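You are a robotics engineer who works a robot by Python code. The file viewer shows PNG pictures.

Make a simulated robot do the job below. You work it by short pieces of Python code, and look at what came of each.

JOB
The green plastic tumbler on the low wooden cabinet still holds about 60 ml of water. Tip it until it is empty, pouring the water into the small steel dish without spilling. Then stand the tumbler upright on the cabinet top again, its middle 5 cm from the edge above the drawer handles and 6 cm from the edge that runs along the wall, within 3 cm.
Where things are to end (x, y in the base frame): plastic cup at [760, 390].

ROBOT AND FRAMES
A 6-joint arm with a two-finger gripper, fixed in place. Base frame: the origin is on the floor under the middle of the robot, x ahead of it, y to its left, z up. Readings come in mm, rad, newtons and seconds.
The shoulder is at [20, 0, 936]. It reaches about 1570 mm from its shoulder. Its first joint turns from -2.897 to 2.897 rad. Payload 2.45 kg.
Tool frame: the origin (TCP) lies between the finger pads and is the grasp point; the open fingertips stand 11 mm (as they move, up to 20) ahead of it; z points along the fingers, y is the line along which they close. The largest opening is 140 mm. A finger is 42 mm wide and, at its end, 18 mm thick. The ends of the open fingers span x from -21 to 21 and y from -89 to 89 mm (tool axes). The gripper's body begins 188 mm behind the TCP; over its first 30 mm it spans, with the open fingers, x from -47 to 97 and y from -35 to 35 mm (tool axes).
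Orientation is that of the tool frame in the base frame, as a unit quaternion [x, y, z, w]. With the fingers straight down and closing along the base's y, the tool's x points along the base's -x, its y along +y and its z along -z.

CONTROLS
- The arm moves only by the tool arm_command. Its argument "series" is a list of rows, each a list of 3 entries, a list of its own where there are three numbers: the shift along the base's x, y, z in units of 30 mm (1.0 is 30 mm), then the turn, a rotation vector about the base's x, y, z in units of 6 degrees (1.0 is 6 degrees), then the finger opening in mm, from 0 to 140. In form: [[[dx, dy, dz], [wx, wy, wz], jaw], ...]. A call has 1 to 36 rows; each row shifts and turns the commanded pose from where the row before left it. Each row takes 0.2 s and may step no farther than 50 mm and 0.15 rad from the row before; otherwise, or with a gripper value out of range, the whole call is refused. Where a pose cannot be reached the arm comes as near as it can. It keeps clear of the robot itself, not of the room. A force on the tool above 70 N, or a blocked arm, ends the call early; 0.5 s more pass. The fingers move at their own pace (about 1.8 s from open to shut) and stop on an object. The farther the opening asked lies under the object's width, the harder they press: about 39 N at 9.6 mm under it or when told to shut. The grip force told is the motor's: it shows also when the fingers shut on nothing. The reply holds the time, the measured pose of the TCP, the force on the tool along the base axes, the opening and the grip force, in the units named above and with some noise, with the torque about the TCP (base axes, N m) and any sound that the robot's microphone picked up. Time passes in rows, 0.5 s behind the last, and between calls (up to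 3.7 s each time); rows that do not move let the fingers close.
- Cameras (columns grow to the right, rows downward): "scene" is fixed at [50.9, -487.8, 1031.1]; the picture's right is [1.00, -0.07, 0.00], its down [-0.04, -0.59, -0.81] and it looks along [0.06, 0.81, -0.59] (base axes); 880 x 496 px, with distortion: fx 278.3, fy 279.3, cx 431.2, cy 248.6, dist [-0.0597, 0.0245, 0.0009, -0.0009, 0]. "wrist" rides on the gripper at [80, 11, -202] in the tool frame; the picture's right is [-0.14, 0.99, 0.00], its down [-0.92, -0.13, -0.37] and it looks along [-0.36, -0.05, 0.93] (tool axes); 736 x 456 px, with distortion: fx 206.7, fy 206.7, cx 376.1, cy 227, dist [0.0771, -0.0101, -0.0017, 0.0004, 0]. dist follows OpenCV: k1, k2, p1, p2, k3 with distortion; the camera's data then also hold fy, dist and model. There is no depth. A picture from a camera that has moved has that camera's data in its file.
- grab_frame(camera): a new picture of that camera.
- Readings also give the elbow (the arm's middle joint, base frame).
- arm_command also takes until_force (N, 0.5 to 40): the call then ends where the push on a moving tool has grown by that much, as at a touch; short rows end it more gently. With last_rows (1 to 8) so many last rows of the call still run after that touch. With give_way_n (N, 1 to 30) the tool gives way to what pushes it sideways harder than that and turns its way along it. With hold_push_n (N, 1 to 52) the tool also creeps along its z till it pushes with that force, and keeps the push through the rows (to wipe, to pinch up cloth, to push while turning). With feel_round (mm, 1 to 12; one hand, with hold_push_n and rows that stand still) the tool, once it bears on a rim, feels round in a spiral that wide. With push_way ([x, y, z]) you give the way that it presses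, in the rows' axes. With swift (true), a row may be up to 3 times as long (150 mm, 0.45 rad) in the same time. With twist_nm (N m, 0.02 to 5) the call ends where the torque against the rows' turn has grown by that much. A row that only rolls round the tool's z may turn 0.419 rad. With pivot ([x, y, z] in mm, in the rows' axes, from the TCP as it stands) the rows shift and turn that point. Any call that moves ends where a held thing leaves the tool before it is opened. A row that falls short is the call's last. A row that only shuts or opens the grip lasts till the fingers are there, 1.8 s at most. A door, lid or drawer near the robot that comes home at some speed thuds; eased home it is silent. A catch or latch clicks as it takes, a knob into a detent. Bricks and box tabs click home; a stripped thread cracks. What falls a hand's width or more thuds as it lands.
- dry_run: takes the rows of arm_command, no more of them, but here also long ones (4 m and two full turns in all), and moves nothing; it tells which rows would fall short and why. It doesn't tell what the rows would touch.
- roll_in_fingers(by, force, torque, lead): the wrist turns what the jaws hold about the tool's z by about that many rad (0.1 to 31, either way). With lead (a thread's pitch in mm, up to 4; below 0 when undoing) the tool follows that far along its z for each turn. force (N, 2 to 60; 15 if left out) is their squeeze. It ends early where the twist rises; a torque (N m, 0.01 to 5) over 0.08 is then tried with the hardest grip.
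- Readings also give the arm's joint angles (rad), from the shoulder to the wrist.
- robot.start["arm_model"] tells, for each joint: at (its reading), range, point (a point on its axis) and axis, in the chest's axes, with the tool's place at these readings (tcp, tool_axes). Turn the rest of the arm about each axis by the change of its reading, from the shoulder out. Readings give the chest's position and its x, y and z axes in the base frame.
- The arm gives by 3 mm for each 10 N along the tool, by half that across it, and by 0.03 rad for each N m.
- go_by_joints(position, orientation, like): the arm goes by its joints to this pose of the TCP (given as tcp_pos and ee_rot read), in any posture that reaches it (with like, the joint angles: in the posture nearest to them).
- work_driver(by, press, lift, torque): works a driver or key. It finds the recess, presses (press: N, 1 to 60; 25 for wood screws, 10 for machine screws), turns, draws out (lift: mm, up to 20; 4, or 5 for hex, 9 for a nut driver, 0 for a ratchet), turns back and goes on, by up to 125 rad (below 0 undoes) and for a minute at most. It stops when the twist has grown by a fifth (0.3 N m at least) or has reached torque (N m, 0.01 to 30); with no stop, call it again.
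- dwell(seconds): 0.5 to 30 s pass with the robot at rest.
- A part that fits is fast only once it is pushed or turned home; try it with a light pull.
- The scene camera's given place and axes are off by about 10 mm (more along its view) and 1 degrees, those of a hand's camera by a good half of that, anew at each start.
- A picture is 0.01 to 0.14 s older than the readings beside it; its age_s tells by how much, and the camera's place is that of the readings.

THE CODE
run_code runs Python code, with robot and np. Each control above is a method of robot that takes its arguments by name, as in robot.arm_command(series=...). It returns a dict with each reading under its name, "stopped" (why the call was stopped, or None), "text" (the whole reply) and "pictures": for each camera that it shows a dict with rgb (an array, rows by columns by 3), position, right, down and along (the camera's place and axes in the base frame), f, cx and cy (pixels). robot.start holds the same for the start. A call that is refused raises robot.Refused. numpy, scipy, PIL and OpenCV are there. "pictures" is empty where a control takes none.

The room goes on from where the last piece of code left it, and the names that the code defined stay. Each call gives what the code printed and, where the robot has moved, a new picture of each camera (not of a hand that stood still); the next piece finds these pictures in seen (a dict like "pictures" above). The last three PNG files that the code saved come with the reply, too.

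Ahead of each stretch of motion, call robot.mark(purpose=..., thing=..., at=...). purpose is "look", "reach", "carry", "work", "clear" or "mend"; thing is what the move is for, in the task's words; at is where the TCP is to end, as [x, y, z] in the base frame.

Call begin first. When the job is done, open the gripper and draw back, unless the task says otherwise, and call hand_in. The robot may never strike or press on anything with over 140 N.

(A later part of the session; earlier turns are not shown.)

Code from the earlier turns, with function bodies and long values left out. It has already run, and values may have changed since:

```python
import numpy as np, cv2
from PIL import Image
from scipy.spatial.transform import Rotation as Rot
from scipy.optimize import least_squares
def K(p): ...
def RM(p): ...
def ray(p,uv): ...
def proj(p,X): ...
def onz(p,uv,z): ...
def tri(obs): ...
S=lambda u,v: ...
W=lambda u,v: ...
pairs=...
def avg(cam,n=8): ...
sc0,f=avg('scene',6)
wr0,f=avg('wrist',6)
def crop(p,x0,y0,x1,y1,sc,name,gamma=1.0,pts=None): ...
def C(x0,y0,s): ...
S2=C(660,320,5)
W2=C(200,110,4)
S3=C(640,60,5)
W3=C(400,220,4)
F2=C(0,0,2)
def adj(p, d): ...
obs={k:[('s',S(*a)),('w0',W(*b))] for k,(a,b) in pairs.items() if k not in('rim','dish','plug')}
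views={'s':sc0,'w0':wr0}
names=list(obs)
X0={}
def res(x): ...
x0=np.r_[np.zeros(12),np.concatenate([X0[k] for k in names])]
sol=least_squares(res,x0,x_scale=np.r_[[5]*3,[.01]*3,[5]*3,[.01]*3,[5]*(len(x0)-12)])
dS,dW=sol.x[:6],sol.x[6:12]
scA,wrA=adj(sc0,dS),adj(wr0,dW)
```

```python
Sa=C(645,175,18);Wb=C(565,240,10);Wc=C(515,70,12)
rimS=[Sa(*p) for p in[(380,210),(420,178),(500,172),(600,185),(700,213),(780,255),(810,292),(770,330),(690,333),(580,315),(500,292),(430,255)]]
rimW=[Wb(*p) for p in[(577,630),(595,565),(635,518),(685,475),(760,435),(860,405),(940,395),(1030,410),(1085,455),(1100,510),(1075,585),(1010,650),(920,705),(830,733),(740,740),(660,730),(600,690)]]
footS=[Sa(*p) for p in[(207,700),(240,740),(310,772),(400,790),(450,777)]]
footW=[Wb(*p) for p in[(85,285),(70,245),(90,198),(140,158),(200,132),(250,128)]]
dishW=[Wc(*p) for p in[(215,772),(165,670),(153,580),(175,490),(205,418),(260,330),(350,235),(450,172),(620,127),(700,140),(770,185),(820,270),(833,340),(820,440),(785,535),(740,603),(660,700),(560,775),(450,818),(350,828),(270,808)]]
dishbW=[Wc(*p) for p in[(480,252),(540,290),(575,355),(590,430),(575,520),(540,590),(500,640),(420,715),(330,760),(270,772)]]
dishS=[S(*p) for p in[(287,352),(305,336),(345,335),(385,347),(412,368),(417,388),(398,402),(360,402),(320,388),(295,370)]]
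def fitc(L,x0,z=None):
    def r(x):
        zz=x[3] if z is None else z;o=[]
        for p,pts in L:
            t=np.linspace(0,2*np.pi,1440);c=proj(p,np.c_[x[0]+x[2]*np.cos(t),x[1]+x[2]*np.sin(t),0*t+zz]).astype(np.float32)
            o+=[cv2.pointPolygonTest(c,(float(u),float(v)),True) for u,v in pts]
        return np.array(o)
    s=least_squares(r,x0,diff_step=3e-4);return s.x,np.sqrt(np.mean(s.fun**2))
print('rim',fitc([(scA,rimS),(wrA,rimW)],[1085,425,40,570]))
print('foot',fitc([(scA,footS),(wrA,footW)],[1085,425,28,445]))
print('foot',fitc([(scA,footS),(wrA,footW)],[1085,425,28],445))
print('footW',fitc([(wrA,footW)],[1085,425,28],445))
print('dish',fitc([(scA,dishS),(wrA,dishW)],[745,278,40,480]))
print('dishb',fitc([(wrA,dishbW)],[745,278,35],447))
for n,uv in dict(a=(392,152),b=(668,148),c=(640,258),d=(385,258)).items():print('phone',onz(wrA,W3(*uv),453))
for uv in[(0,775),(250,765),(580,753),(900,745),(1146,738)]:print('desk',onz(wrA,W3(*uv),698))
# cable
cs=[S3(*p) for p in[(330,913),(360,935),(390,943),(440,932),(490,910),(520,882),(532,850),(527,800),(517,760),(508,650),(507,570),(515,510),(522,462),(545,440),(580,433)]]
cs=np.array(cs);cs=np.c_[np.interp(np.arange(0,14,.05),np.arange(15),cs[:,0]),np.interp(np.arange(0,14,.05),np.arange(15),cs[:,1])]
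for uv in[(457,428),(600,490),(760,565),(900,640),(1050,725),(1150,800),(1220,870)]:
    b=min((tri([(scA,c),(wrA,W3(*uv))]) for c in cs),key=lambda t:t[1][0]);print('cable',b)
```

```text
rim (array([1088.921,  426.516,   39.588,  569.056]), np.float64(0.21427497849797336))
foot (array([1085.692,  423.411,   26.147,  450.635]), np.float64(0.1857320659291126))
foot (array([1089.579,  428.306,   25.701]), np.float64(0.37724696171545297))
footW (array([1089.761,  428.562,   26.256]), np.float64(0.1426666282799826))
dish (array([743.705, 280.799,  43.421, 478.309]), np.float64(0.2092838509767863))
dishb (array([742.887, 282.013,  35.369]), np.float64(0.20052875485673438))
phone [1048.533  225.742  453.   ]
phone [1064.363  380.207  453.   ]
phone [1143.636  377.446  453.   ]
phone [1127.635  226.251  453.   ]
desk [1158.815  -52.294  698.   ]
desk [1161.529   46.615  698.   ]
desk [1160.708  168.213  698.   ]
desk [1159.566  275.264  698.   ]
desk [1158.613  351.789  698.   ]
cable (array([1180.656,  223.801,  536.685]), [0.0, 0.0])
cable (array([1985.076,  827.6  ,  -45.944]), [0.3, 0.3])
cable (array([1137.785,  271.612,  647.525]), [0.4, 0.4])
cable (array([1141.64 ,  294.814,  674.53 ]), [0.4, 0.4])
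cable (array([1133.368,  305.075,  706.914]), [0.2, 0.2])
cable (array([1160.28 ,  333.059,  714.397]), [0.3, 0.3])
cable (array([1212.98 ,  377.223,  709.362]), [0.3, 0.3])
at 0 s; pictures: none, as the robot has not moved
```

```python
AM=robot.start['arm_model'];CH=np.array([0,0,934.9])
def fk(q,allp=False):
    R=np.eye(3);t=np.zeros(3);pts=[]
    for i in range(7):
        a=np.array(AM['axis'][i]);p=np.array(AM['point'][i]);pts.append(R@p+t+CH)
        if np.linalg.norm(a)<.5: continue
        Ri=Rot.from_rotvec(a/np.linalg.norm(a)*(q[i]-AM['at'][i])).as_matrix()
        t=R@(p-Ri@p)+t;R=R@Ri
    P=R@np.array(AM['tcp'])+t+CH;T=R@np.array(AM['tool_axes']).T
    return (P,T,pts) if allp else (P,T)
def ik(P,T,q0):
    idx=[0,1,3,4,5,6]
    def r(x):
        q=np.zeros(7);q[idx]=x;p,t=fk(q);return np.r_[(p-P)/300,Rot.from_matrix(t@T.T).as_rotvec()]
    s=least_squares(r,np.array(q0)[idx],method='lm');q=np.zeros(7);q[idx]=s.x;return q
def ori(az,pit):
    a,t=np.radians([az,pit]);z=np.array([np.cos(a)*np.cos(t),np.sin(a)*np.cos(t),-np.sin(t)])
    x=np.array([np.cos(a)*np.sin(t),np.sin(a)*np.sin(t),np.cos(t)]);return np.c_[x,np.cross(z,x),z]
def tilt(daz,al):
    a=np.radians(daz);return Rot.from_rotvec(np.array([-np.sin(a),np.cos(a),0])*np.radians(al)).as_matrix()
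def slerp(T0,T1,s): return Rot.from_rotvec(Rot.from_matrix(T1@T0.T).as_rotvec()*s).as_matrix()@T0
q0=np.array(robot.start['joint angles']);Ps=np.array(robot.start['tcp_pos']);Ts=Rot.from_quat(robot.start['ee_rot']).as_matrix()
Tg=ori(60,25);Pg=np.array([1089,427,504.]);Ppre=Pg-Tg[:,2]*130
q=q0
print('angle',np.degrees(Rot.from_matrix(Tg@Ts.T).magnitude()))
for s_ in np.linspace(0,1,11):
    q=ik(Ps+(Ppre-Ps)*s_,slerp(Ts,Tg,s_),q);print(round(s_,1),q,fk(q,1)[2][5].round())
qg=ik(Pg,Tg,q);print('grasp',qg)
for az,be in((70,65),(70,-65),(60,-65),(85,-65)):
    print(az,be);q=qg
    daz=az+be;d=np.array([np.cos(np.radians(daz)),np.sin(np.radians(daz)),0])
    for al,lz in((0,620),(30,580),(60,515),(75,500),(90,497),(105,497),(120,497)):
        Rt=tilt(daz,al);lip=np.array([743.5,281,lz])-12*d
        P=lip-Rt@(39.6*d+[0,0,65]);T=Rt@ori(az,25)
        p0,t0=fk(q)
        for s_ in(.25,.5,.75,1): q=ik(p0+(P-p0)*s_,slerp(t0,T,s_),q)
        print(al,q,P.round(),fk(q,1)[2][5].round(),(P+T@[80,11,-202]).round())
```

```text
angle 130.20893165416496
0.0 [ 0.054  0.652  0.     1.9   -0.     0.589 -0.056] [ 827.  -44. 1032.]
0.1 [ 0.054  0.708  0.     1.822  0.188  0.685 -0.023] [ 866.  -46. 1014.]
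0.2 [0.057 0.762 0.    1.757 0.361 0.762 0.03 ] [896. -50. 990.]
0.3 [0.059 0.814 0.    1.709 0.531 0.819 0.089] [919. -54. 961.]
0.4 [0.06  0.863 0.    1.677 0.706 0.858 0.147] [932. -55. 927.]
0.5 [0.057 0.91  0.    1.66  0.892 0.882 0.197] [938. -52. 890.]
0.6 [0.048 0.954 0.    1.658 1.091 0.896 0.235] [937. -44. 851.]
0.7 [0.03  0.995 0.    1.667 1.306 0.907 0.26 ] [929. -28. 810.]
0.8 [0.003 1.036 0.    1.681 1.535 0.921 0.276] [917.  -3. 770.]
0.9 [-0.035  1.075  0.     1.697  1.775  0.942  0.292] [902.  31. 731.]
1.0 [-0.085  1.114  0.     1.707  2.02   0.971  0.319] [885.  74. 694.]
grasp [-0.188  1.23   0.     1.498  2.068  0.896  0.4  ]
70 65
0 [ 0.042  1.051  0.     2.124  1.892  1.144 -0.034] [780. 245. 555.] [681. -28. 690.] [739. 100. 713.]
30 [-0.02   0.999  0.     2.219  2.268  1.027 -0.647] [799. 225. 544.] [641.  12. 722.] [696. 144. 717.]
60 [-0.128  1.055  0.     2.296  2.739  1.188 -1.305] [806. 219. 517.] [580.  72. 691.] [643. 197. 659.]
75 [-0.196  1.089  0.     2.33   2.935  1.342 -1.564] [804. 221. 521.] [548. 105. 675.] [617. 223. 633.]
90 [-0.268  1.125  0.     2.355  3.102  1.516 -1.78 ] [798. 227. 537.] [516. 136. 659.] [594. 246. 610.]
105 [-0.337  1.174  0.     2.363  3.244  1.701 -1.965] [789. 235. 552.] [488. 164. 635.] [576. 264. 582.]
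120 [-0.397  1.237  0.     2.35   3.359  1.886 -2.136] [778. 247. 564.] [466. 187. 602.] [563. 277. 548.]
70 -65
0 [-0.007  1.054  0.     2.282  2.003  1.21  -0.195] [692. 277. 555.] [593.   4. 690.] [651. 132. 713.]
30 [-0.014  0.999  0.     2.203  1.683  0.985  0.506] [665. 274. 544.] [650.   9. 722.] [710. 138. 707.]
60 [-0.023  1.058  0.     2.024  1.261  1.014  1.275] [656. 273. 517.] [734.  16. 691.] [778. 144. 642.]
75 [-0.027  1.093  0.     1.923  1.092  1.126  1.628] [659. 274. 521.] [780.  20. 675.] [809. 146. 614.]
90 [-0.03   1.13   0.     1.821  0.981  1.279  1.936] [667. 274. 537.] [824.  24. 659.] [836. 149. 590.]
105 [-0.033  1.18   0.     1.719  0.925  1.45   2.206] [679. 275. 552.] [864.  28. 635.] [857. 150. 563.]
120 [-0.035  1.24   0.     1.621  0.914  1.622  2.453] [695. 277. 564.] [896.  30. 602.] [870. 152. 531.]
60 -65
0 [-0.065  1.066  0.     2.359  2.244  1.302 -0.244] [692. 285. 555.] [547.  34. 690.] [627. 151. 713.]
30 [-0.05   1.     0.     2.284  1.94   1.025  0.417] [665. 288. 544.] [604.  29. 722.] [686. 146. 707.]
60 [-0.033  1.051  0.     2.11   1.494  0.995  1.185] [656. 289. 517.] [688.  22. 691.] [753. 140. 642.]
75 [-0.025  1.081  0.     2.013  1.298  1.083  1.552] [659. 288. 521.] [734.  18. 675.] [785. 137. 614.]
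90 [-0.019  1.115  0.     1.915  1.161  1.22   1.876] [667. 288. 537.] [779.  14. 659.] [812. 135. 590.]
105 [-0.013  1.161  0.     1.817  1.084  1.381  2.156] [679. 287. 552.] [818.  11. 635.] [833. 133. 563.]
120 [-0.009  1.218  0.     1.723  1.058  1.547  2.405] [695. 285. 564.] [850.   8. 602.] [846. 132. 531.]
85 -65
0 [ 0.039  1.05   0.     2.144  1.643  1.138 -0.057] [695. 263. 555.] [670. -26. 690.] [693. 114. 713.]
30 [0.009 1.009 0.    2.065 1.315 0.995 0.656] [669. 254. 544.] [723.  -6. 722.] [748. 134. 707.]
60 [-0.029  1.079  0.     1.887  0.955  1.093  1.379] [661. 251. 517.] [803.  23. 691.] [812. 157. 642.]
75 [-0.047  1.119  0.     1.784  0.826  1.226  1.7  ] [664. 252. 521.] [846.  39. 675.] [842. 168. 614.]
90 [-0.062  1.161  0.     1.68   0.746  1.393  1.985] [671. 255. 537.] [888.  54. 659.] [867. 177. 590.]
105 [-0.074  1.214  0.     1.575  0.711  1.572  2.242] [683. 259. 552.] [925.  67. 635.] [887. 184. 563.]
120 [-0.084  1.277  0.     1.472  0.717  1.749  2.486] [698. 264. 564.] [955.  78. 602.] [899. 189. 531.]
at 0 s; pictures: none, as the robot has not moved
```

```python
cmdP,cmdT=Ps.copy(),Ts.copy()
def rows_for(poses,P=None,T=None):
    P=cmdP if P is None else P;T=cmdT if T is None else T;rows=[]
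    for p,t,j in poses:
        rows.append([list(map(float,(p-P)/30)),list(map(float,np.degrees(Rot.from_matrix(t@T.T).as_rotvec())/6)),float(j)]);P,T=p,t
    return rows
def meas(r): return np.array(r['tcp_pos']),Rot.from_quat(r['ee_rot']).as_matrix()
def go(poses,**kw):
    global cmdP,cmdT,last
    r=robot.arm_command(series=rows_for(poses),**kw);last=r
    cmdP,cmdT=poses[-1][0].copy(),poses[-1][1].copy()
    p,t=meas(r);print(r['text']);print('stopped',r['stopped'],'err',p-cmdP,np.degrees(Rot.from_matrix(t@cmdT.T).as_rotvec()))
    if r['stopped']: cmdP,cmdT=p,t
    return r
def steps(poses):
    rw=rows_for(poses);return max(np.linalg.norm(r[0])*30 for r in rw),max(np.radians(np.linalg.norm(r[1])*6) for r in rw)
sm=lambda s:s*s*(3-2*s)
def bez(cp,s):
    cp=[np.array(c,float) for c in cp]
    while len(cp)>1: cp=[a+(b-a)*s for a,b in zip(cp,cp[1:])]
    return cp[0]
Ppre=Pg-Tg[:,2]*125
N=25
poses=[(bez([Ps,Ppre-Tg[:,2]*170,Ppre],sm(i/N)),slerp(Ts,Tg,sm(i/N)),140 if i<12 else 112) for i in range(1,N+1)]
print(steps(poses));dr=robot.dry_run(series=rows_for(poses));print(dr['text'])
```

```text
(np.float64(28.02751265299861), np.float64(0.13628175198583486))
every row is in reach
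at 0 s; pictures: scene, wrist
```

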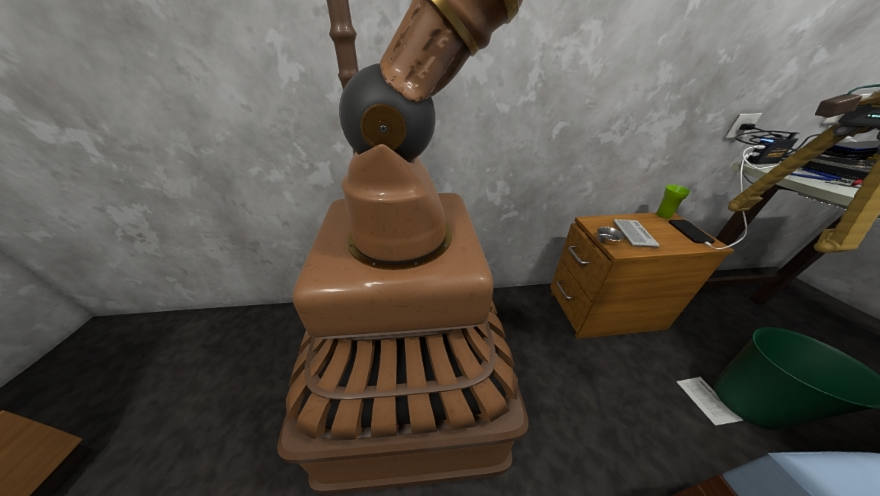

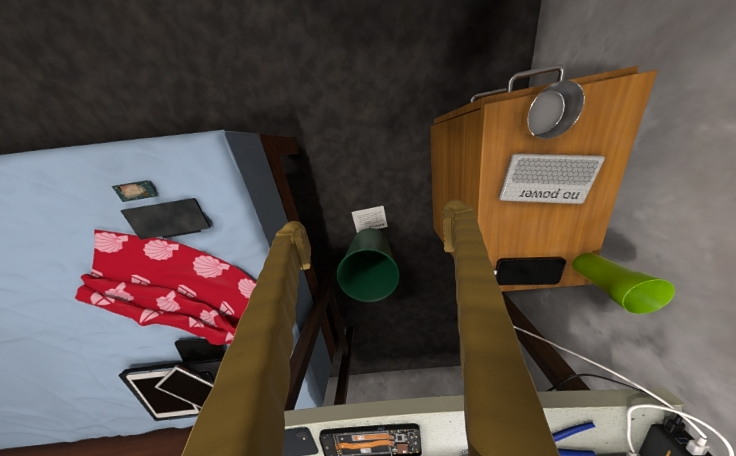

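```python
robot.mark(purpose='reach',thing='green plastic tumbler',at=[float(v) for v in Pg])
r1=go(poses)
wr1,_=avg('wrist',6);sc1,_=avg('scene',4)
print({a:b for a,b in wr1.items() if a!='rgb'})
crop(wr1,0,0,368,456,3,'a.png',0.8)
crop(wr1,368,0,736,456,3,'b.png',0.8)
crop(wr1,300,110,460,270,7,'c.png',0.8)
```

```text
time_s: 5.5
tcp_pos: [1032.4, 329.1, 558.1]
ee_rot: [0.731, 0.421, 0.466, -0.269]
ft_force: [0.2, -0.3, 0.6]
moment: [0.03, -0.01, 0.03]
grip_width: 112.0
grasp_force: 0.0
joint angles: [-0.089, 1.119, 0.0, 1.7, 2.023, 0.969, 0.323]
elbow: [667.4, 58.7, 1202.3]
joints allow a turn about the tool's z of: [2.618, -3.316]
chest position: [-0.2, 0.3, 934.3]
chest axes: [[1.0, 0.0, -0.0002], [0.0, 1.0, 0.0], [0.0002, 0.0, 1.0]]
stopped None err [0.044 0.211 1.273] [ 0.081  0.013 -0.09 ]
{'position': array([968.1, 194.6, 717. ]), 'right': array([ 0.829, -0.546, -0.126]), 'down': array([-0.473, -0.561, -0.679]), 'along': array([ 0.3  ,  0.622, -0.723]), 'f': 206.7, 'cx': 376.1, 'cy': 227.0, 'fy': 206.7, 'dist': array([ 0.077, -0.01 , -0.002,  0.   ,  0.   ]), 'model': 'radial', 'age_s': 0.021}
at 6 s; pictures: scene, wrist, a.png, b.png, c.png
```

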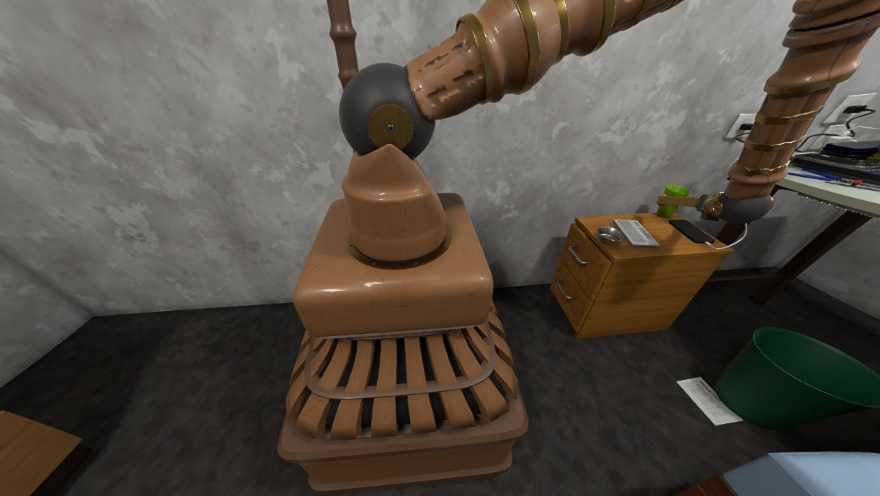

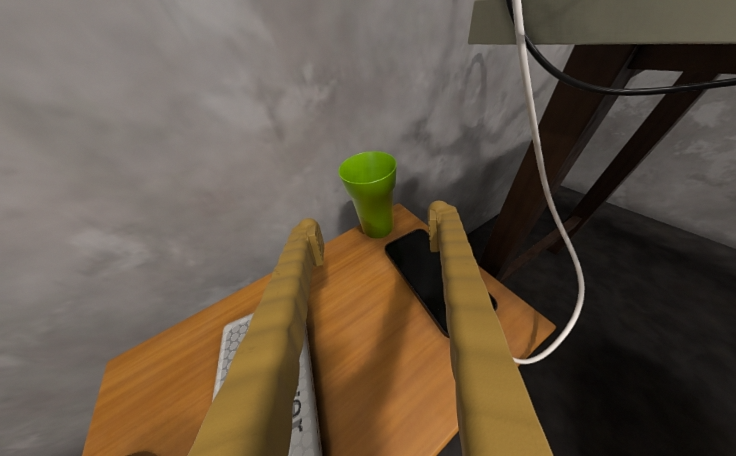

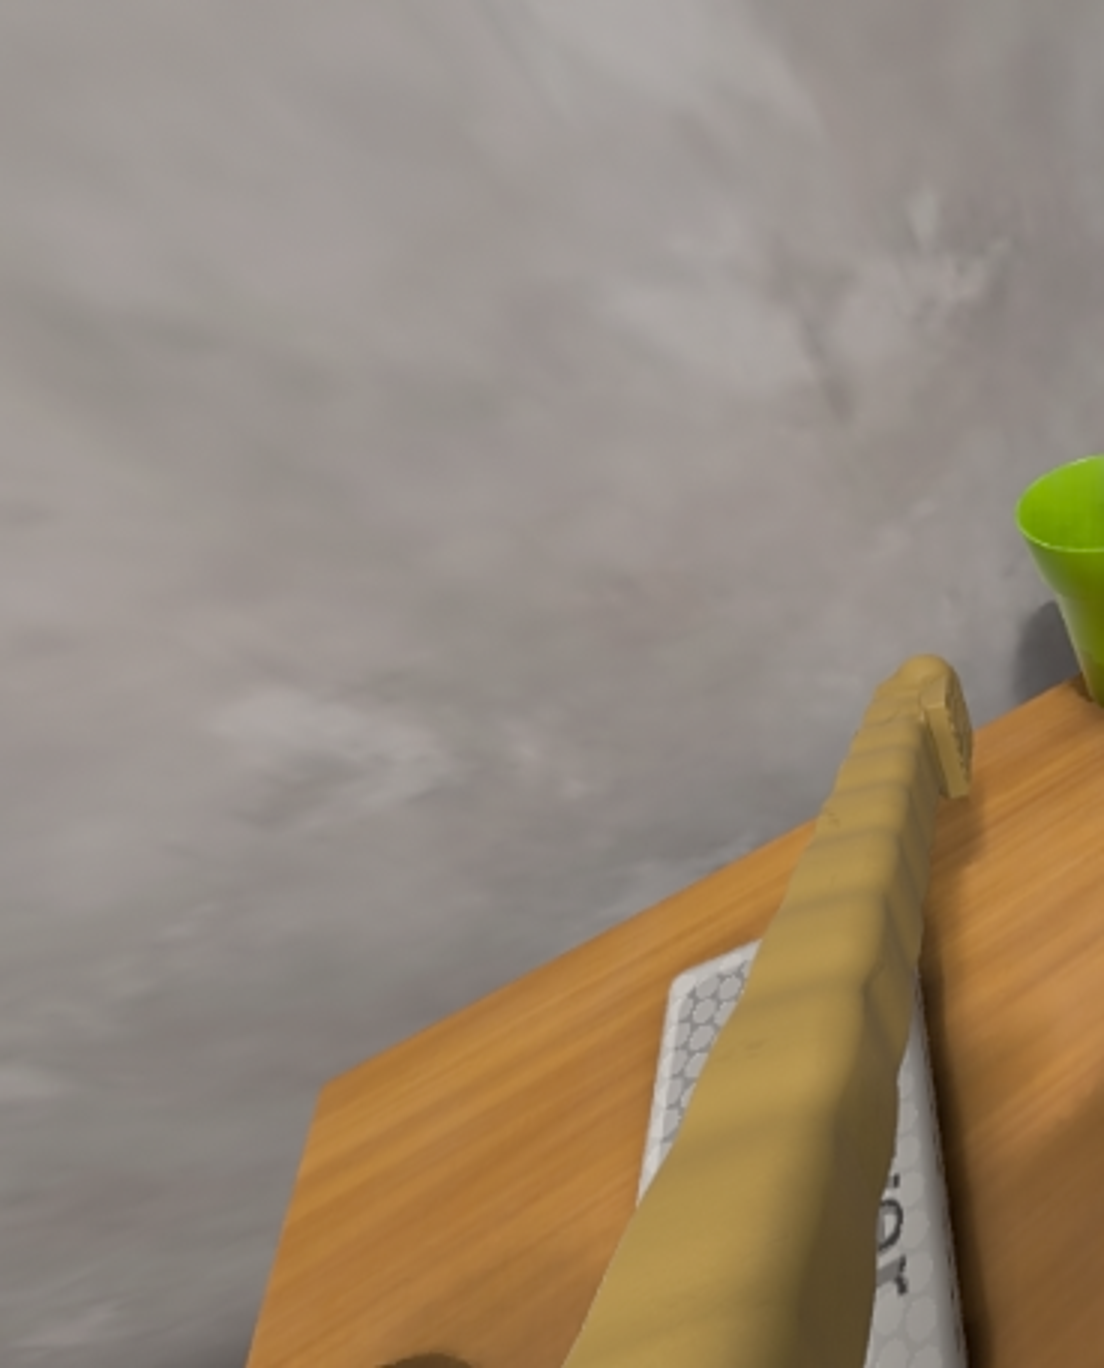

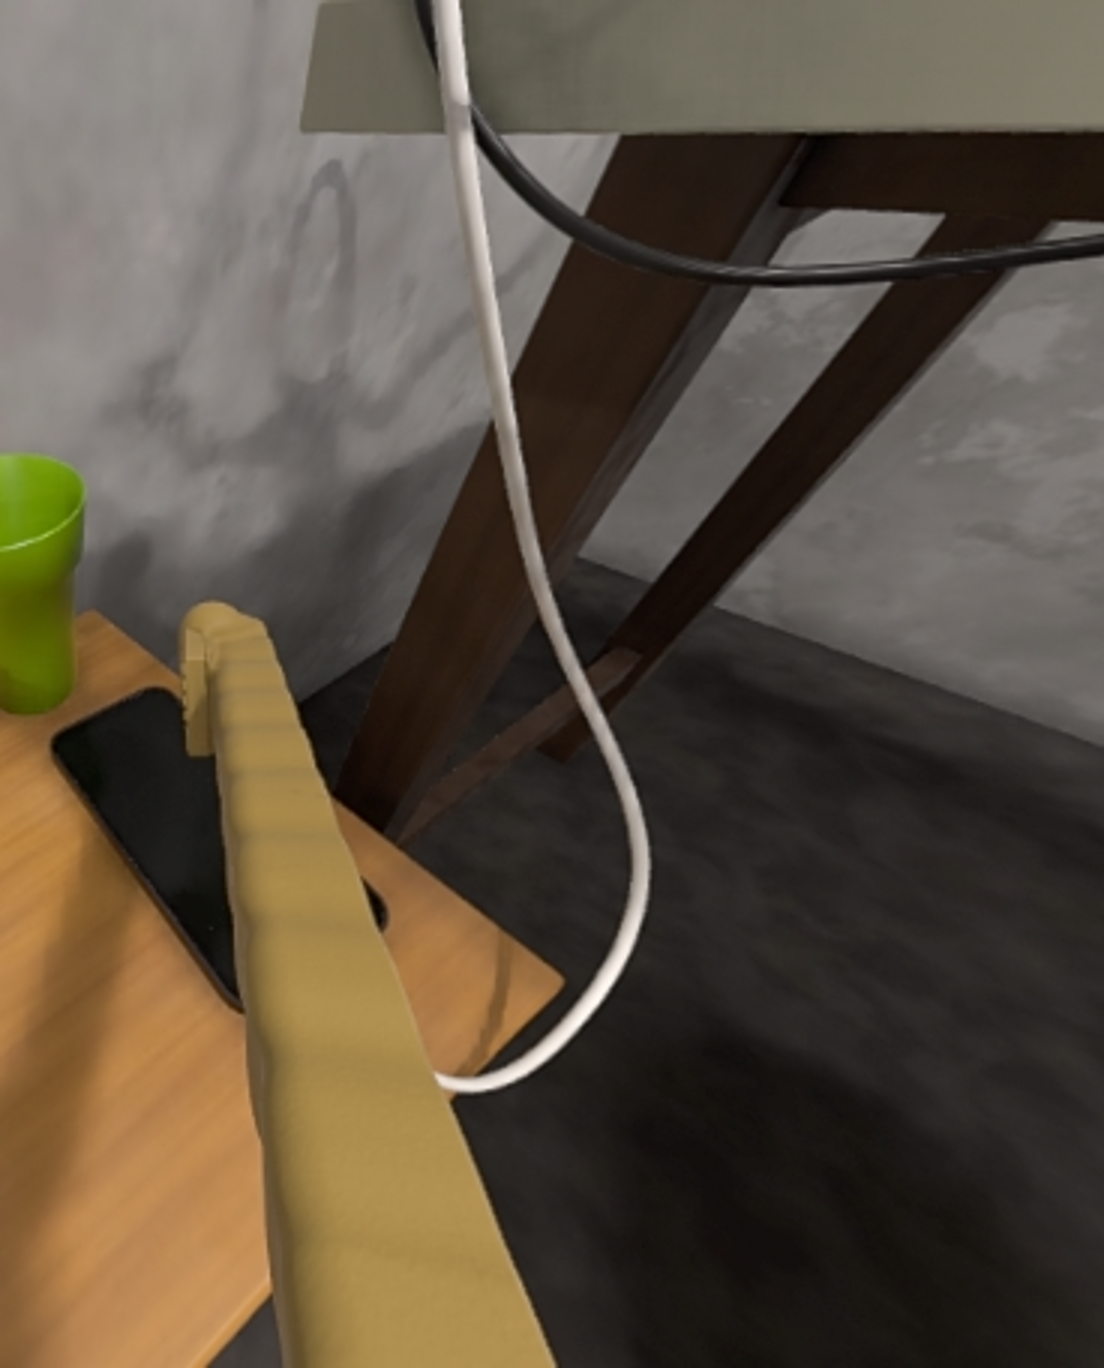

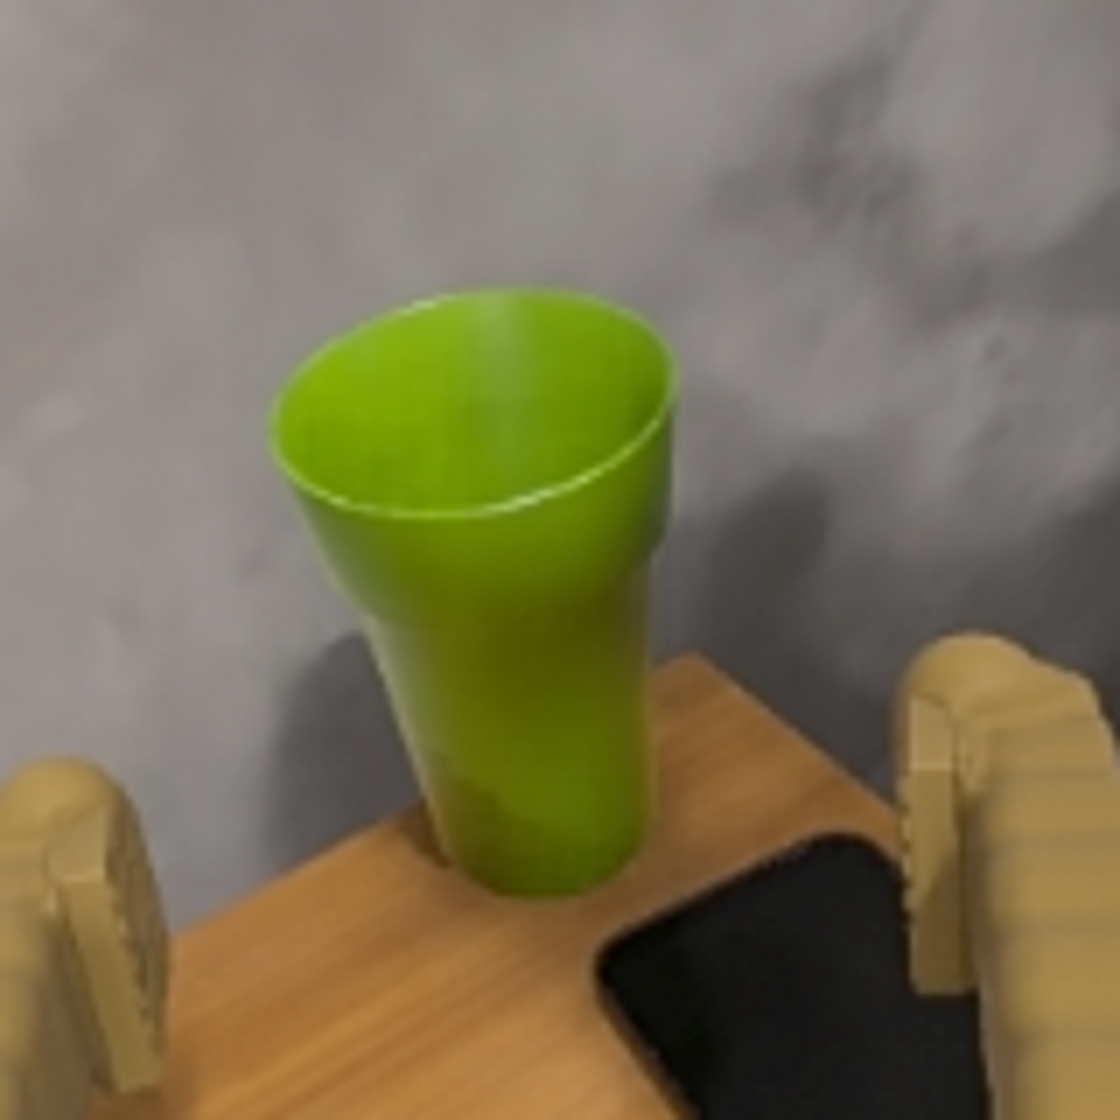

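```python
La=C(0,0,3);Lb=C(368,0,3);Lc=C(300,110,7)
views['w1']=wr1
obs['A'].append(('w1',La(322,1085)));obs['C'].append(('w1',Lb(567,981)))
obs['D']=[('w1',Lc(695,651))];obs['room2'].append(('w1',Lb(577,556)))
obs['desk'].append(('w1',Lb(320,3)))
obs['deskb']=[('w1',Lb(300,132)),('w0',W3(1062,673))]
rim1=[Lc(*p) for p in[(272,432),(290,385),(340,342),(420,305),(510,288),(590,296),(650,328),(676,375),(660,420),(620,456),(570,484),(510,506),(430,517),(360,510),(300,482)]]
foot1=[Lc(*p) for p in[(455,862),(490,888),(540,898),(590,890),(630,865)]]
circ={'rim':[('s',rimS),('w0',rimW),('w1',rim1)],'foot':[('s',footS),('w0',footW),('w1',foot1)],'dish':[('s',dishS),('w0',dishW)]}
circ0={'rim':[1089,427,39.6,569],'foot':[1089,427,26,446],'dish':[743.7,281,43.4,478]}
P1,T1=meas(r1)
pads=[('w1',P1,T1,Lc(158,1085),Lc(915,993)),('w1',P1,T1,Lc(103,868),Lc(912,768))]
def cres(p,c,pts):
    Q=np.array([onz(p,uv,c[3]) for uv in pts]);a=np.arctan2(Q[:,1]-c[1],Q[:,0]-c[0])
    f=lambda a:proj(p,np.c_[c[0]+c[2]*np.cos(a),c[1]+c[2]*np.sin(a),0*a+c[3]])
    u=f(a);t=f(a+.01)-f(a-.01);t/=np.linalg.norm(t,axis=1)[:,None];e=np.array(pts)-u
    return e[:,0]*t[:,1]-e[:,1]*t[:,0]
Xs=dict(zip(names,sol.x[12:].reshape(-1,3)));Xs['D']=np.array([1156,455,445.]);Xs['deskb']=np.array([1159,352,670.])
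def BA():
    global dS,dW,Xs,circ0,cams
    names=list(obs);cn=list(circ);wn=[c for c in views if c!='s']
    n1=12+3*len(names);n2=n1+4*len(cn);n3=n2+3*len(pads)
    def mk(x):
        e=dict(zip(wn,x[n3:].reshape(-1,6)))
        return {c:adj(v,x[:6] if c=='s' else x[6:12]+e[c]) for c,v in views.items()}
    def res(x,show=False):
        cams=mk(x)
        X=dict(zip(names,x[12:n1].reshape(-1,3)));Cc=dict(zip(cn,x[n1:n2].reshape(-1,4)));r=[]
        for k in names:
            for c,uv in obs[k]:
                e=proj(cams[c],X[k])[0]-uv;r+=list(e/0.5)
                if show and abs(e).max()>.7:print('  big',k,c,e)
        for k in cn:
            for c,pts in circ[k]:
                e=cres(cams[c],Cc[k],pts);r+=list(e/0.6)
                if show:print('  ',k,c,e.mean().round(2),e.std().round(2))
        for (c,P,T,l,rr),v in zip(pads,x[n2:n3].reshape(-1,3)):
            e=np.r_[proj(cams[c],P+T@(v*[1,-1,1]))[0]-l,proj(cams[c],P+T@v)[0]-rr];r+=list(e/.6)+[(v[1]-56)/1]
            if show:print('  pad',v,e)
        r+=list(x[:3]/8)+list(x[3:6]/0.012)+list(x[6:9]/4)+list(x[9:12]/0.007)
        r+=list((x[n3:].reshape(-1,6)/[.4,.4,.4,.001,.001,.001]).ravel())
        for k in('p1','p2','p3','floorB','floorC','room','room2'): r.append(X[k][2]/1.5)
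        r+=[(X[k][2]-X['B'][2])*2 for k in 'ACD']
        r+=[(X[k][2]-X['kb1'][2])/2 for k in('kb2','kb3','kb4')]
        u=X['A']-X['B'];v=X['C']-X['B'];r.append(u@v/np.linalg.norm(v)/1);r+=list((X['D']-X['C']-u)[:2])
        r+=list((Cc['rim']-Cc['foot'])[:2]*2)+[(Cc['foot'][3]-X['B'][2]-1)/1.5]
        return np.array(r)
    x0=np.r_[dS,dW,np.concatenate([Xs[k] for k in names]),np.concatenate([circ0[k] for k in cn]),[15,56,-10]*len(pads),np.zeros(6*len(wn))]
    s=least_squares(res,x0,x_scale='jac',loss='soft_l1',f_scale=2);x=s.x;res(x,True)
    dS,dW=x[:6],x[6:12];Xs=dict(zip(names,x[12:n1].reshape(-1,3)));circ0=dict(zip(cn,x[n1:n2].reshape(-1,4)));cams=mk(x)
    print(s.cost,dS,dW)
    for k in list('ABCD')+['kb1','kb2','desk','deskb']:print(k,Xs[k])
    print(circ0)
BA()
# profile from silhouette
cx,cy=circ0['rim'][:2];zt=Xs['B'][2]
def prof(p,uv):
    o,d=ray(p,uv);t=((np.array([cx,cy])-o[:2])@d[:2])/(d[:2]@d[:2]);q=o+t*d;return round(q[2]-zt,1),round(np.hypot(q[0]-cx,q[1]-cy),1)
print([prof(cams['w1'],Lc(*p)) for p in[(300,505),(335,580),(365,625),(390,700),(415,780),(435,835)]])
print([prof(cams['w1'],Lc(*p)) for p in[(673,450),(668,520),(651,570),(651,640),(655,720),(656,800)]])
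print([prof(cams['w0'],Wb(*p)) for p in[(350,155),(450,205),(560,262),(670,312),(740,318),(850,355)]])
print([prof(cams['w0'],Wb(*p)) for p in[(150,340),(260,420),(350,480),(425,530),(460,580),(540,645)]])
```

```text
big B s [ 1.289 -0.025]
  big desk w0 [-0.712  0.622]
  big room2 s [1.125 1.1  ]
  big room2 w1 [-4.436 -0.134]
   rim s -0.12 0.14
   rim w0 -0.0 0.22
   rim w1 0.01 0.28
   foot s 0.01 0.26
   foot w0 -0.17 0.15
   foot w1 0.18 0.32
   dish s -0.19 0.18
   dish w0 0.02 0.14
  pad [-26.947  55.592 -12.087] [ 0.117 -0.42   0.345  0.341]
  pad [ 6.791 56.495 -9.703] [-0.191  0.027 -0.351  0.038]
47.739867618750466 [ -2.273 -16.709   8.874  -0.024   0.      0.025] [ 6.078 -0.123  4.801  0.002 -0.01  -0.005]
A [710.745 446.79  449.002]
B [711.553 176.286 449.036]
C [1152.004  178.111  448.991]
D [1151.023  449.261  449.157]
kb1 [839.073 394.122 461.906]
kb2 [806.882 229.817 460.315]
desk [1150.313  344.207  698.635]
deskb [1151.597  344.846  676.977]
{'rim': array([1083.273,  419.665,   38.518,  570.637]), 'foot': array([1083.337,  419.723,   25.214,  450.733]), 'dish': array([745.559, 278.867,  42.658, 480.089])}
[(np.float64(108.1), np.float64(37.3)), (np.float64(89.0), np.float64(34.8)), (np.float64(75.8), np.float64(31.4)), (np.float64(54.1), np.float64(30.5)), (np.float64(28.5), np.float64(29.8)), (np.float64(8.7), np.float64(28.6))]
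[(np.float64(105.0), np.float64(36.7)), (np.float64(88.8), np.float64(34.7)), (np.float64(76.4), np.float64(30.4)), (np.float64(57.4), np.float64(29.1)), (np.float64(33.4), np.float64(28.3)), (np.float64(6.5), np.float64(26.7))]
[(np.float64(13.7), np.float64(28.4)), (np.float64(34.9), np.float64(28.0)), (np.float64(56.5), np.float64(27.3)), (np.float64(75.3), np.float64(27.8)), (np.float64(83.4), np.float64(32.3)), (np.float64(98.6), np.float64(34.6))]
[(np.float64(15.8), np.float64(27.4)), (np.float64(43.9), np.float64(29.5)), (np.float64(63.8), np.float64(30.2)), (np.float64(79.1), np.float64(30.7)), (np.float64(89.8), np.float64(35.2)), (np.float64(106.0), np.float64(37.3))]
at 6 s; pictures: none, as the robot has not moved
```

```python
obs['room2']=obs['room2'][:1]
BA()
cx,cy=circ0['rim'][:2];zt=Xs['B'][2]
print([prof(cams['w1'],Lc(*p)) for p in[(300,505),(335,580),(365,625),(390,700),(415,780),(435,835)]])
print([prof(cams['w1'],Lc(*p)) for p in[(673,450),(668,520),(651,570),(651,640),(655,720),(656,800)]])
print([prof(cams['w0'],Wb(*p)) for p in[(350,155),(450,205),(560,262),(670,312),(740,318),(850,355)]])
print([prof(cams['w0'],Wb(*p)) for p in[(150,340),(260,420),(350,480),(425,530),(460,580),(540,645)]])
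print(r1['pictures']['wrist']['position'],wr1['position'],T1.T@(wr1['position']-P1),Ts.T@(wr0['position']-Ps))
print(onz(cams['w1'],Lb(577,556),0),onz(cams['w1'],Lb(1100,745),0),onz(cams['w1'],Lb(305,700),0),onz(cams['w0'],F2(1080,10),0),onz(cams['w0'],F2(1060,170),0),onz(cams['w0'],F2(800,740),0))
```

```text
big B s [ 0.737 -0.193]
   rim s -0.12 0.18
   rim w0 -0.02 0.18
   rim w1 0.03 0.28
   foot s 0.19 0.09
   foot w0 -0.11 0.17
   foot w1 0.05 0.24
   dish s -0.21 0.18
   dish w0 0.02 0.13
  pad [-25.878  55.386 -11.305] [ 0.25  -0.231  0.523  0.129]
  pad [ 7.775 56.243 -9.052] [-0.088  0.17  -0.203 -0.129]
18.312506812898953 [ 2.914 -5.301  5.817 -0.015 -0.005  0.022] [ 4.366 -0.868  6.109  0.003 -0.004 -0.002]
A [711.094 451.468 446.764]
B [711.12  177.994 446.812]
C [1153.614  178.671  446.792]
D [1153.87   452.454  446.934]
kb1 [839.239 396.582 460.998]
kb2 [806.825 231.026 459.323]
desk [1149.999  344.505  698.916]
deskb [1151.344  345.064  677.348]
{'rim': array([1085.4  ,  423.065,   38.909,  569.314]), 'foot': array([1085.402,  423.138,   25.324,  448.688]), 'dish': array([745.363, 280.275,  42.854, 479.219])}
[(np.float64(108.6), np.float64(37.5)), (np.float64(89.4), np.float64(34.9)), (np.float64(76.1), np.float64(31.4)), (np.float64(54.2), np.float64(30.5)), (np.float64(28.3), np.float64(29.7)), (np.float64(8.3), np.float64(28.4))]
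[(np.float64(105.9), np.float64(37.2)), (np.float64(89.5), np.float64(35.3)), (np.float64(77.0), np.float64(31.0)), (np.float64(57.8), np.float64(29.7)), (np.float64(33.6), np.float64(28.9)), (np.float64(6.5), np.float64(27.4))]
[(np.float64(14.3), np.float64(28.9)), (np.float64(35.6), np.float64(28.5)), (np.float64(57.2), np.float64(27.7)), (np.float64(76.1), np.float64(28.2)), (np.float64(84.3), np.float64(32.7)), (np.float64(99.6), np.float64(35.0))]
[(np.float64(16.2), np.float64(27.2)), (np.float64(44.3), np.float64(29.4)), (np.float64(64.3), np.float64(30.1)), (np.float64(79.7), np.float64(30.7)), (np.float64(90.4), np.float64(35.3)), (np.float64(106.7), np.float64(37.5))]
Traceback (most recent call last):
  File "code12", line 9, in <module>
    print(r1['pictures']['wrist']['position'],wr1['position'],T1.T@(wr1['position']-P1),Ts.T@(wr0['position']-Ps))
          ~~~~~~~~~~~~~~^^^^^^^^^
KeyError: 'wrist'
at 6 s; pictures: none, as the robot has not moved
```

```python
Pg=np.array([1085.6,423.3,499.])-4*Tg[:,2]
N=9;Pa=cmdP.copy()
poses=[(Pa+(Pg-Pa)*sm(i/N),Tg,100) for i in range(1,N+1)]+[(Pg,Tg,54)]*3
print(steps(poses))
robot.mark(purpose='reach',thing='green plastic tumbler',at=[float(v) for v in Pg])
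r2=go(poses)
wr2,_=avg('wrist',6);sc2,_=avg('scene',4)
crop(wr2,280,110,460,310,6,'c.png',0.8)
crop(sc2,620,150,780,260,7,'a.png',0.8)
```

```text
(np.float64(19.727972502400373), np.float64(1.2251459801153124e-16))
time_s: 9.4
tcp_pos: [1084.8, 419.6, 501.7]
ee_rot: [0.73, 0.421, 0.465, -0.27]
ft_force: [0.3, 0.3, -0.3]
mean force: [-0.21, 0.38, 0.12]
moment: [0.0, -0.03, 0.03]
grip_width: 60.8
grasp_force: 24.6
joint angles: [-0.18, 1.23, 0.0, 1.51, 2.066, 0.906, 0.391]
elbow: [685.7, 121.4, 1124.1]
joints allow a turn about the tool's z of: [2.618, -3.316]
chest position: [-0.2, 0.4, 934.3]
chest axes: [[1.0, 0.0, -0.0002], [0.0, 1.0, -0.0001], [0.0002, 0.0001, 1.0]]
stopped None err [ 1.013 -0.56   1.01 ] [0.147 0.092 0.043]
at 9 s; pictures: scene, wrist, c.png, a.png
```

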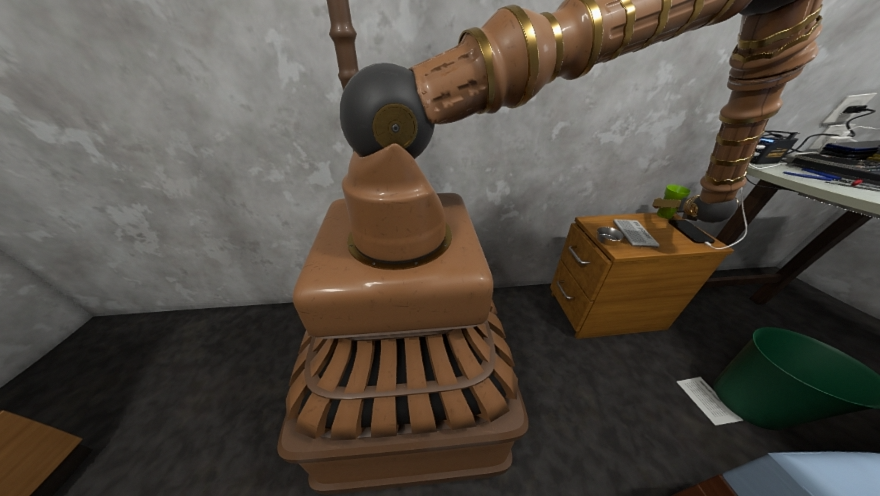

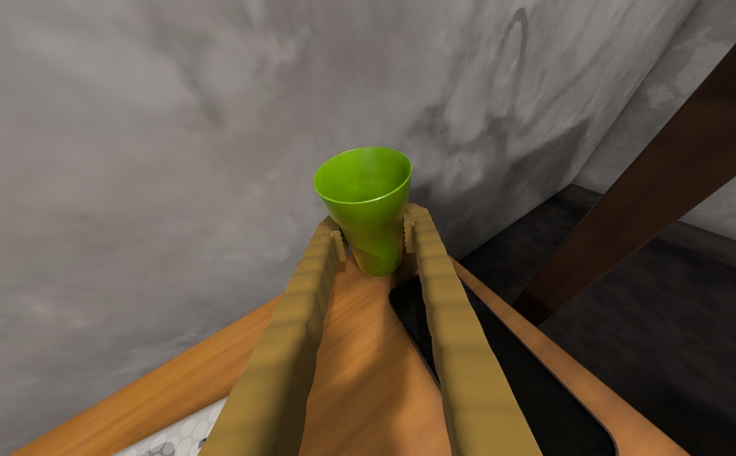

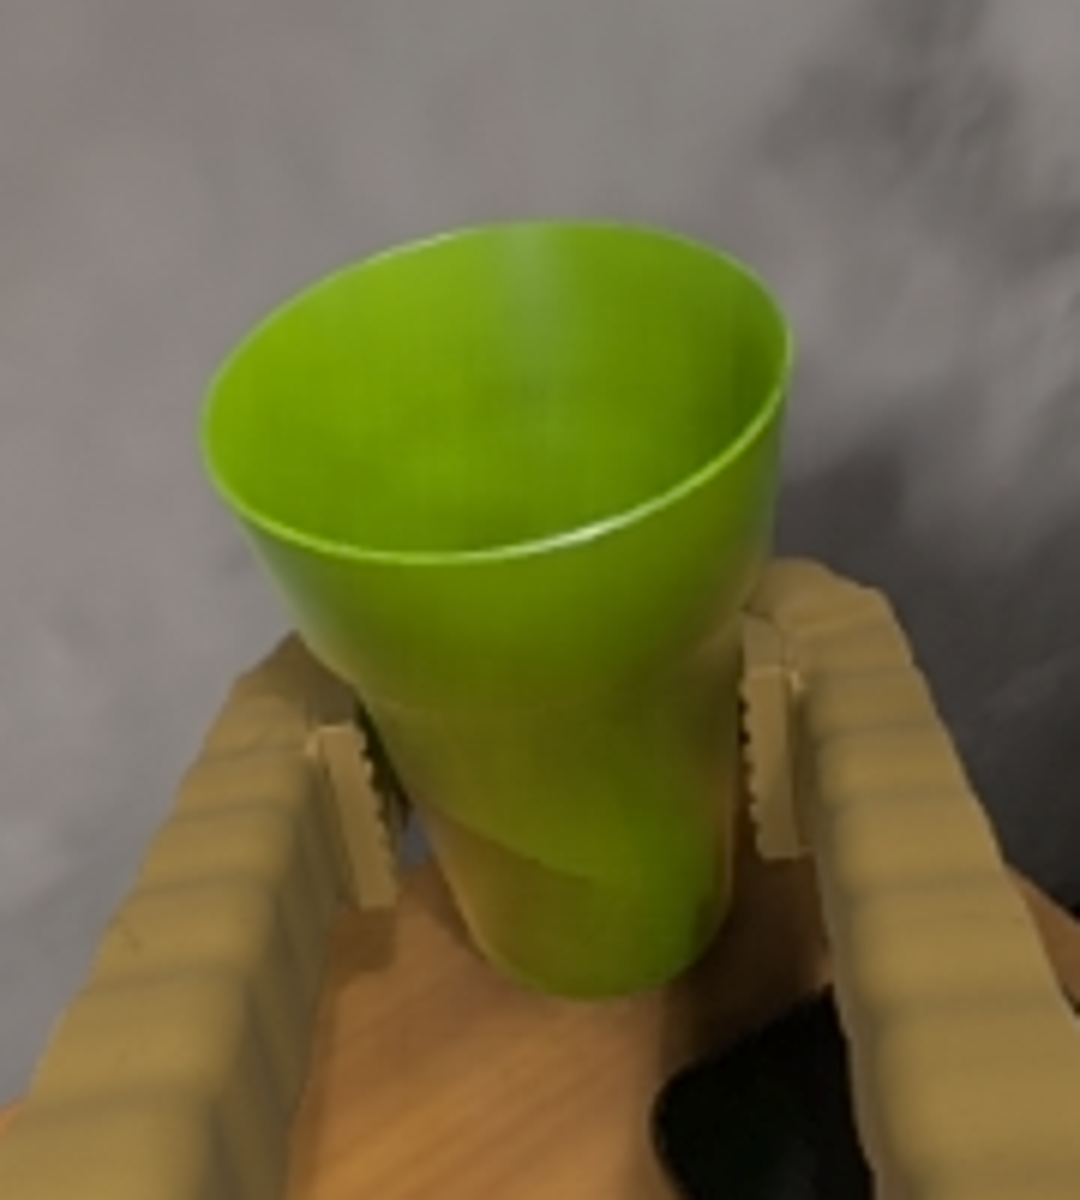

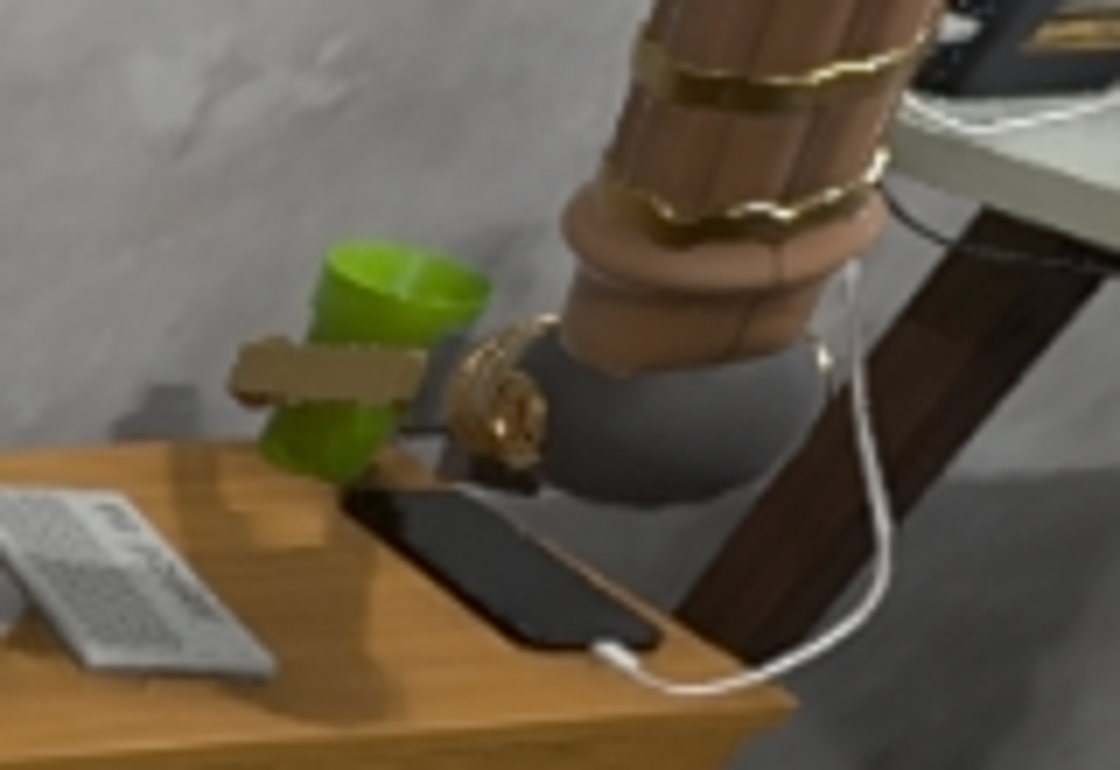

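```python
Ld=C(280,110,6)
rim2=[Ld(*p) for p in[(204,432),(220,375),(275,313),(350,268),(440,236),(540,222),(640,228),(720,255),(770,295),(791,345),(775,400),(735,452),(670,497),(590,533),(510,552),(430,558),(350,552),(280,530),(225,488)]]
foot2=[Ld(*p) for p in[(490,955),(540,988),(600,998),(660,985),(705,950)]]
P2,T2=meas(r2)
w2=adj(wr2,dW)
print('rim now',fitc([(w2,rim2)],[1085,423,39],circ0['rim'][3]),'foot',fitc([(w2,foot2)],[1085,423,25],circ0['foot'][3]))
print(cres(w2,circ0['rim'],rim2),cres(w2,circ0['foot'],foot2))
# capacity against tilt
H=122.5
hh=np.array([2,8,77,88,H]);rr=np.array([24.5,26.5,29.7,34,38])
g=np.mgrid[-39:39:1.,-39:39:1.,2:H:1.].reshape(3,-1).T+.5
g=g[np.hypot(g[:,0],g[:,1])<np.interp(g[:,2],hh,rr)];print('vol',len(g)/1000)
for al in range(50,96,3):
    a=np.radians(al);z=g[:,2]*np.cos(a)-g[:,0]*np.sin(a)
    hs=np.linspace(2,H,200);zs=hs*np.cos(a)-np.interp(hs,hh,rr)*np.sin(a);dam=np.maximum.accumulate(zs[::-1])[::-1]
    print(al,(z<zs[-1]).sum()/1000,(z<np.interp(g[:,2],hs,dam)).sum()/1000)
```

```text
rim now (array([1085.608,  419.807,   38.125]), np.float64(0.19153622247101304)) foot (array([1087.776,  422.811,   27.149]), np.float64(0.1566805839018208))
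[ 2.892  3.262  2.553  2.018  1.505  1.371  1.153  0.748 -0.445 -2.141 -2.369 -2.674 -2.449 -2.47  -2.103 -1.562 -1.117 -0.277  1.224] [ 0.349  0.19  -0.647 -1.725 -2.191]
vol 361.588
50 196.438 196.438
53 182.06 182.06
56 165.966 165.966
59 147.55 147.55
62 126.872 126.872
65 103.934 103.934
68 80.816 80.816
71 59.054 59.054
74 39.184 39.184
77 21.93 21.93
80 8.422 8.914
83 0.72 3.738
86 0.0 0.596
89 0.0 0.0
92 0.0 0.0
95 0.0 0.0
at 9 s; pictures: none, as the robot has not moved
```

```python
def cpts(c,n=40):
    t=np.linspace(0,2*np.pi,n,endpoint=False);return np.c_[c[0]+c[2]*np.cos(t),c[1]+c[2]*np.sin(t),0*t+c[3]]
pp=np.r_[cpts(circ0['rim']),cpts(circ0['foot'])]
crop(sc0,645,175,705,230,12,'t1.png',0.8,proj(cams['s'],pp));crop(sc2,645,175,705,230,12,'t2.png',0.8,proj(cams['s'],pp))
Image.fromarray(np.hstack([np.array(Image.open('t1.png')),np.array(Image.open('t2.png'))])).save('a.png')
import os;os.remove('t1.png');os.remove('t2.png')
ed=np.concatenate([np.linspace(Xs[a],Xs[b],60) for a,b in('AD','DC','CB','BA')])
crop(wr2,0,100,736,456,2,'b.png',0.8,proj(w2,np.r_[pp,ed]))
crop(wr2,280,110,480,330,5,'c.png',0.8,proj(w2,np.r_[pp,ed]))
```

```text
at 9 s; pictures: a.png, b.png, c.png
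```

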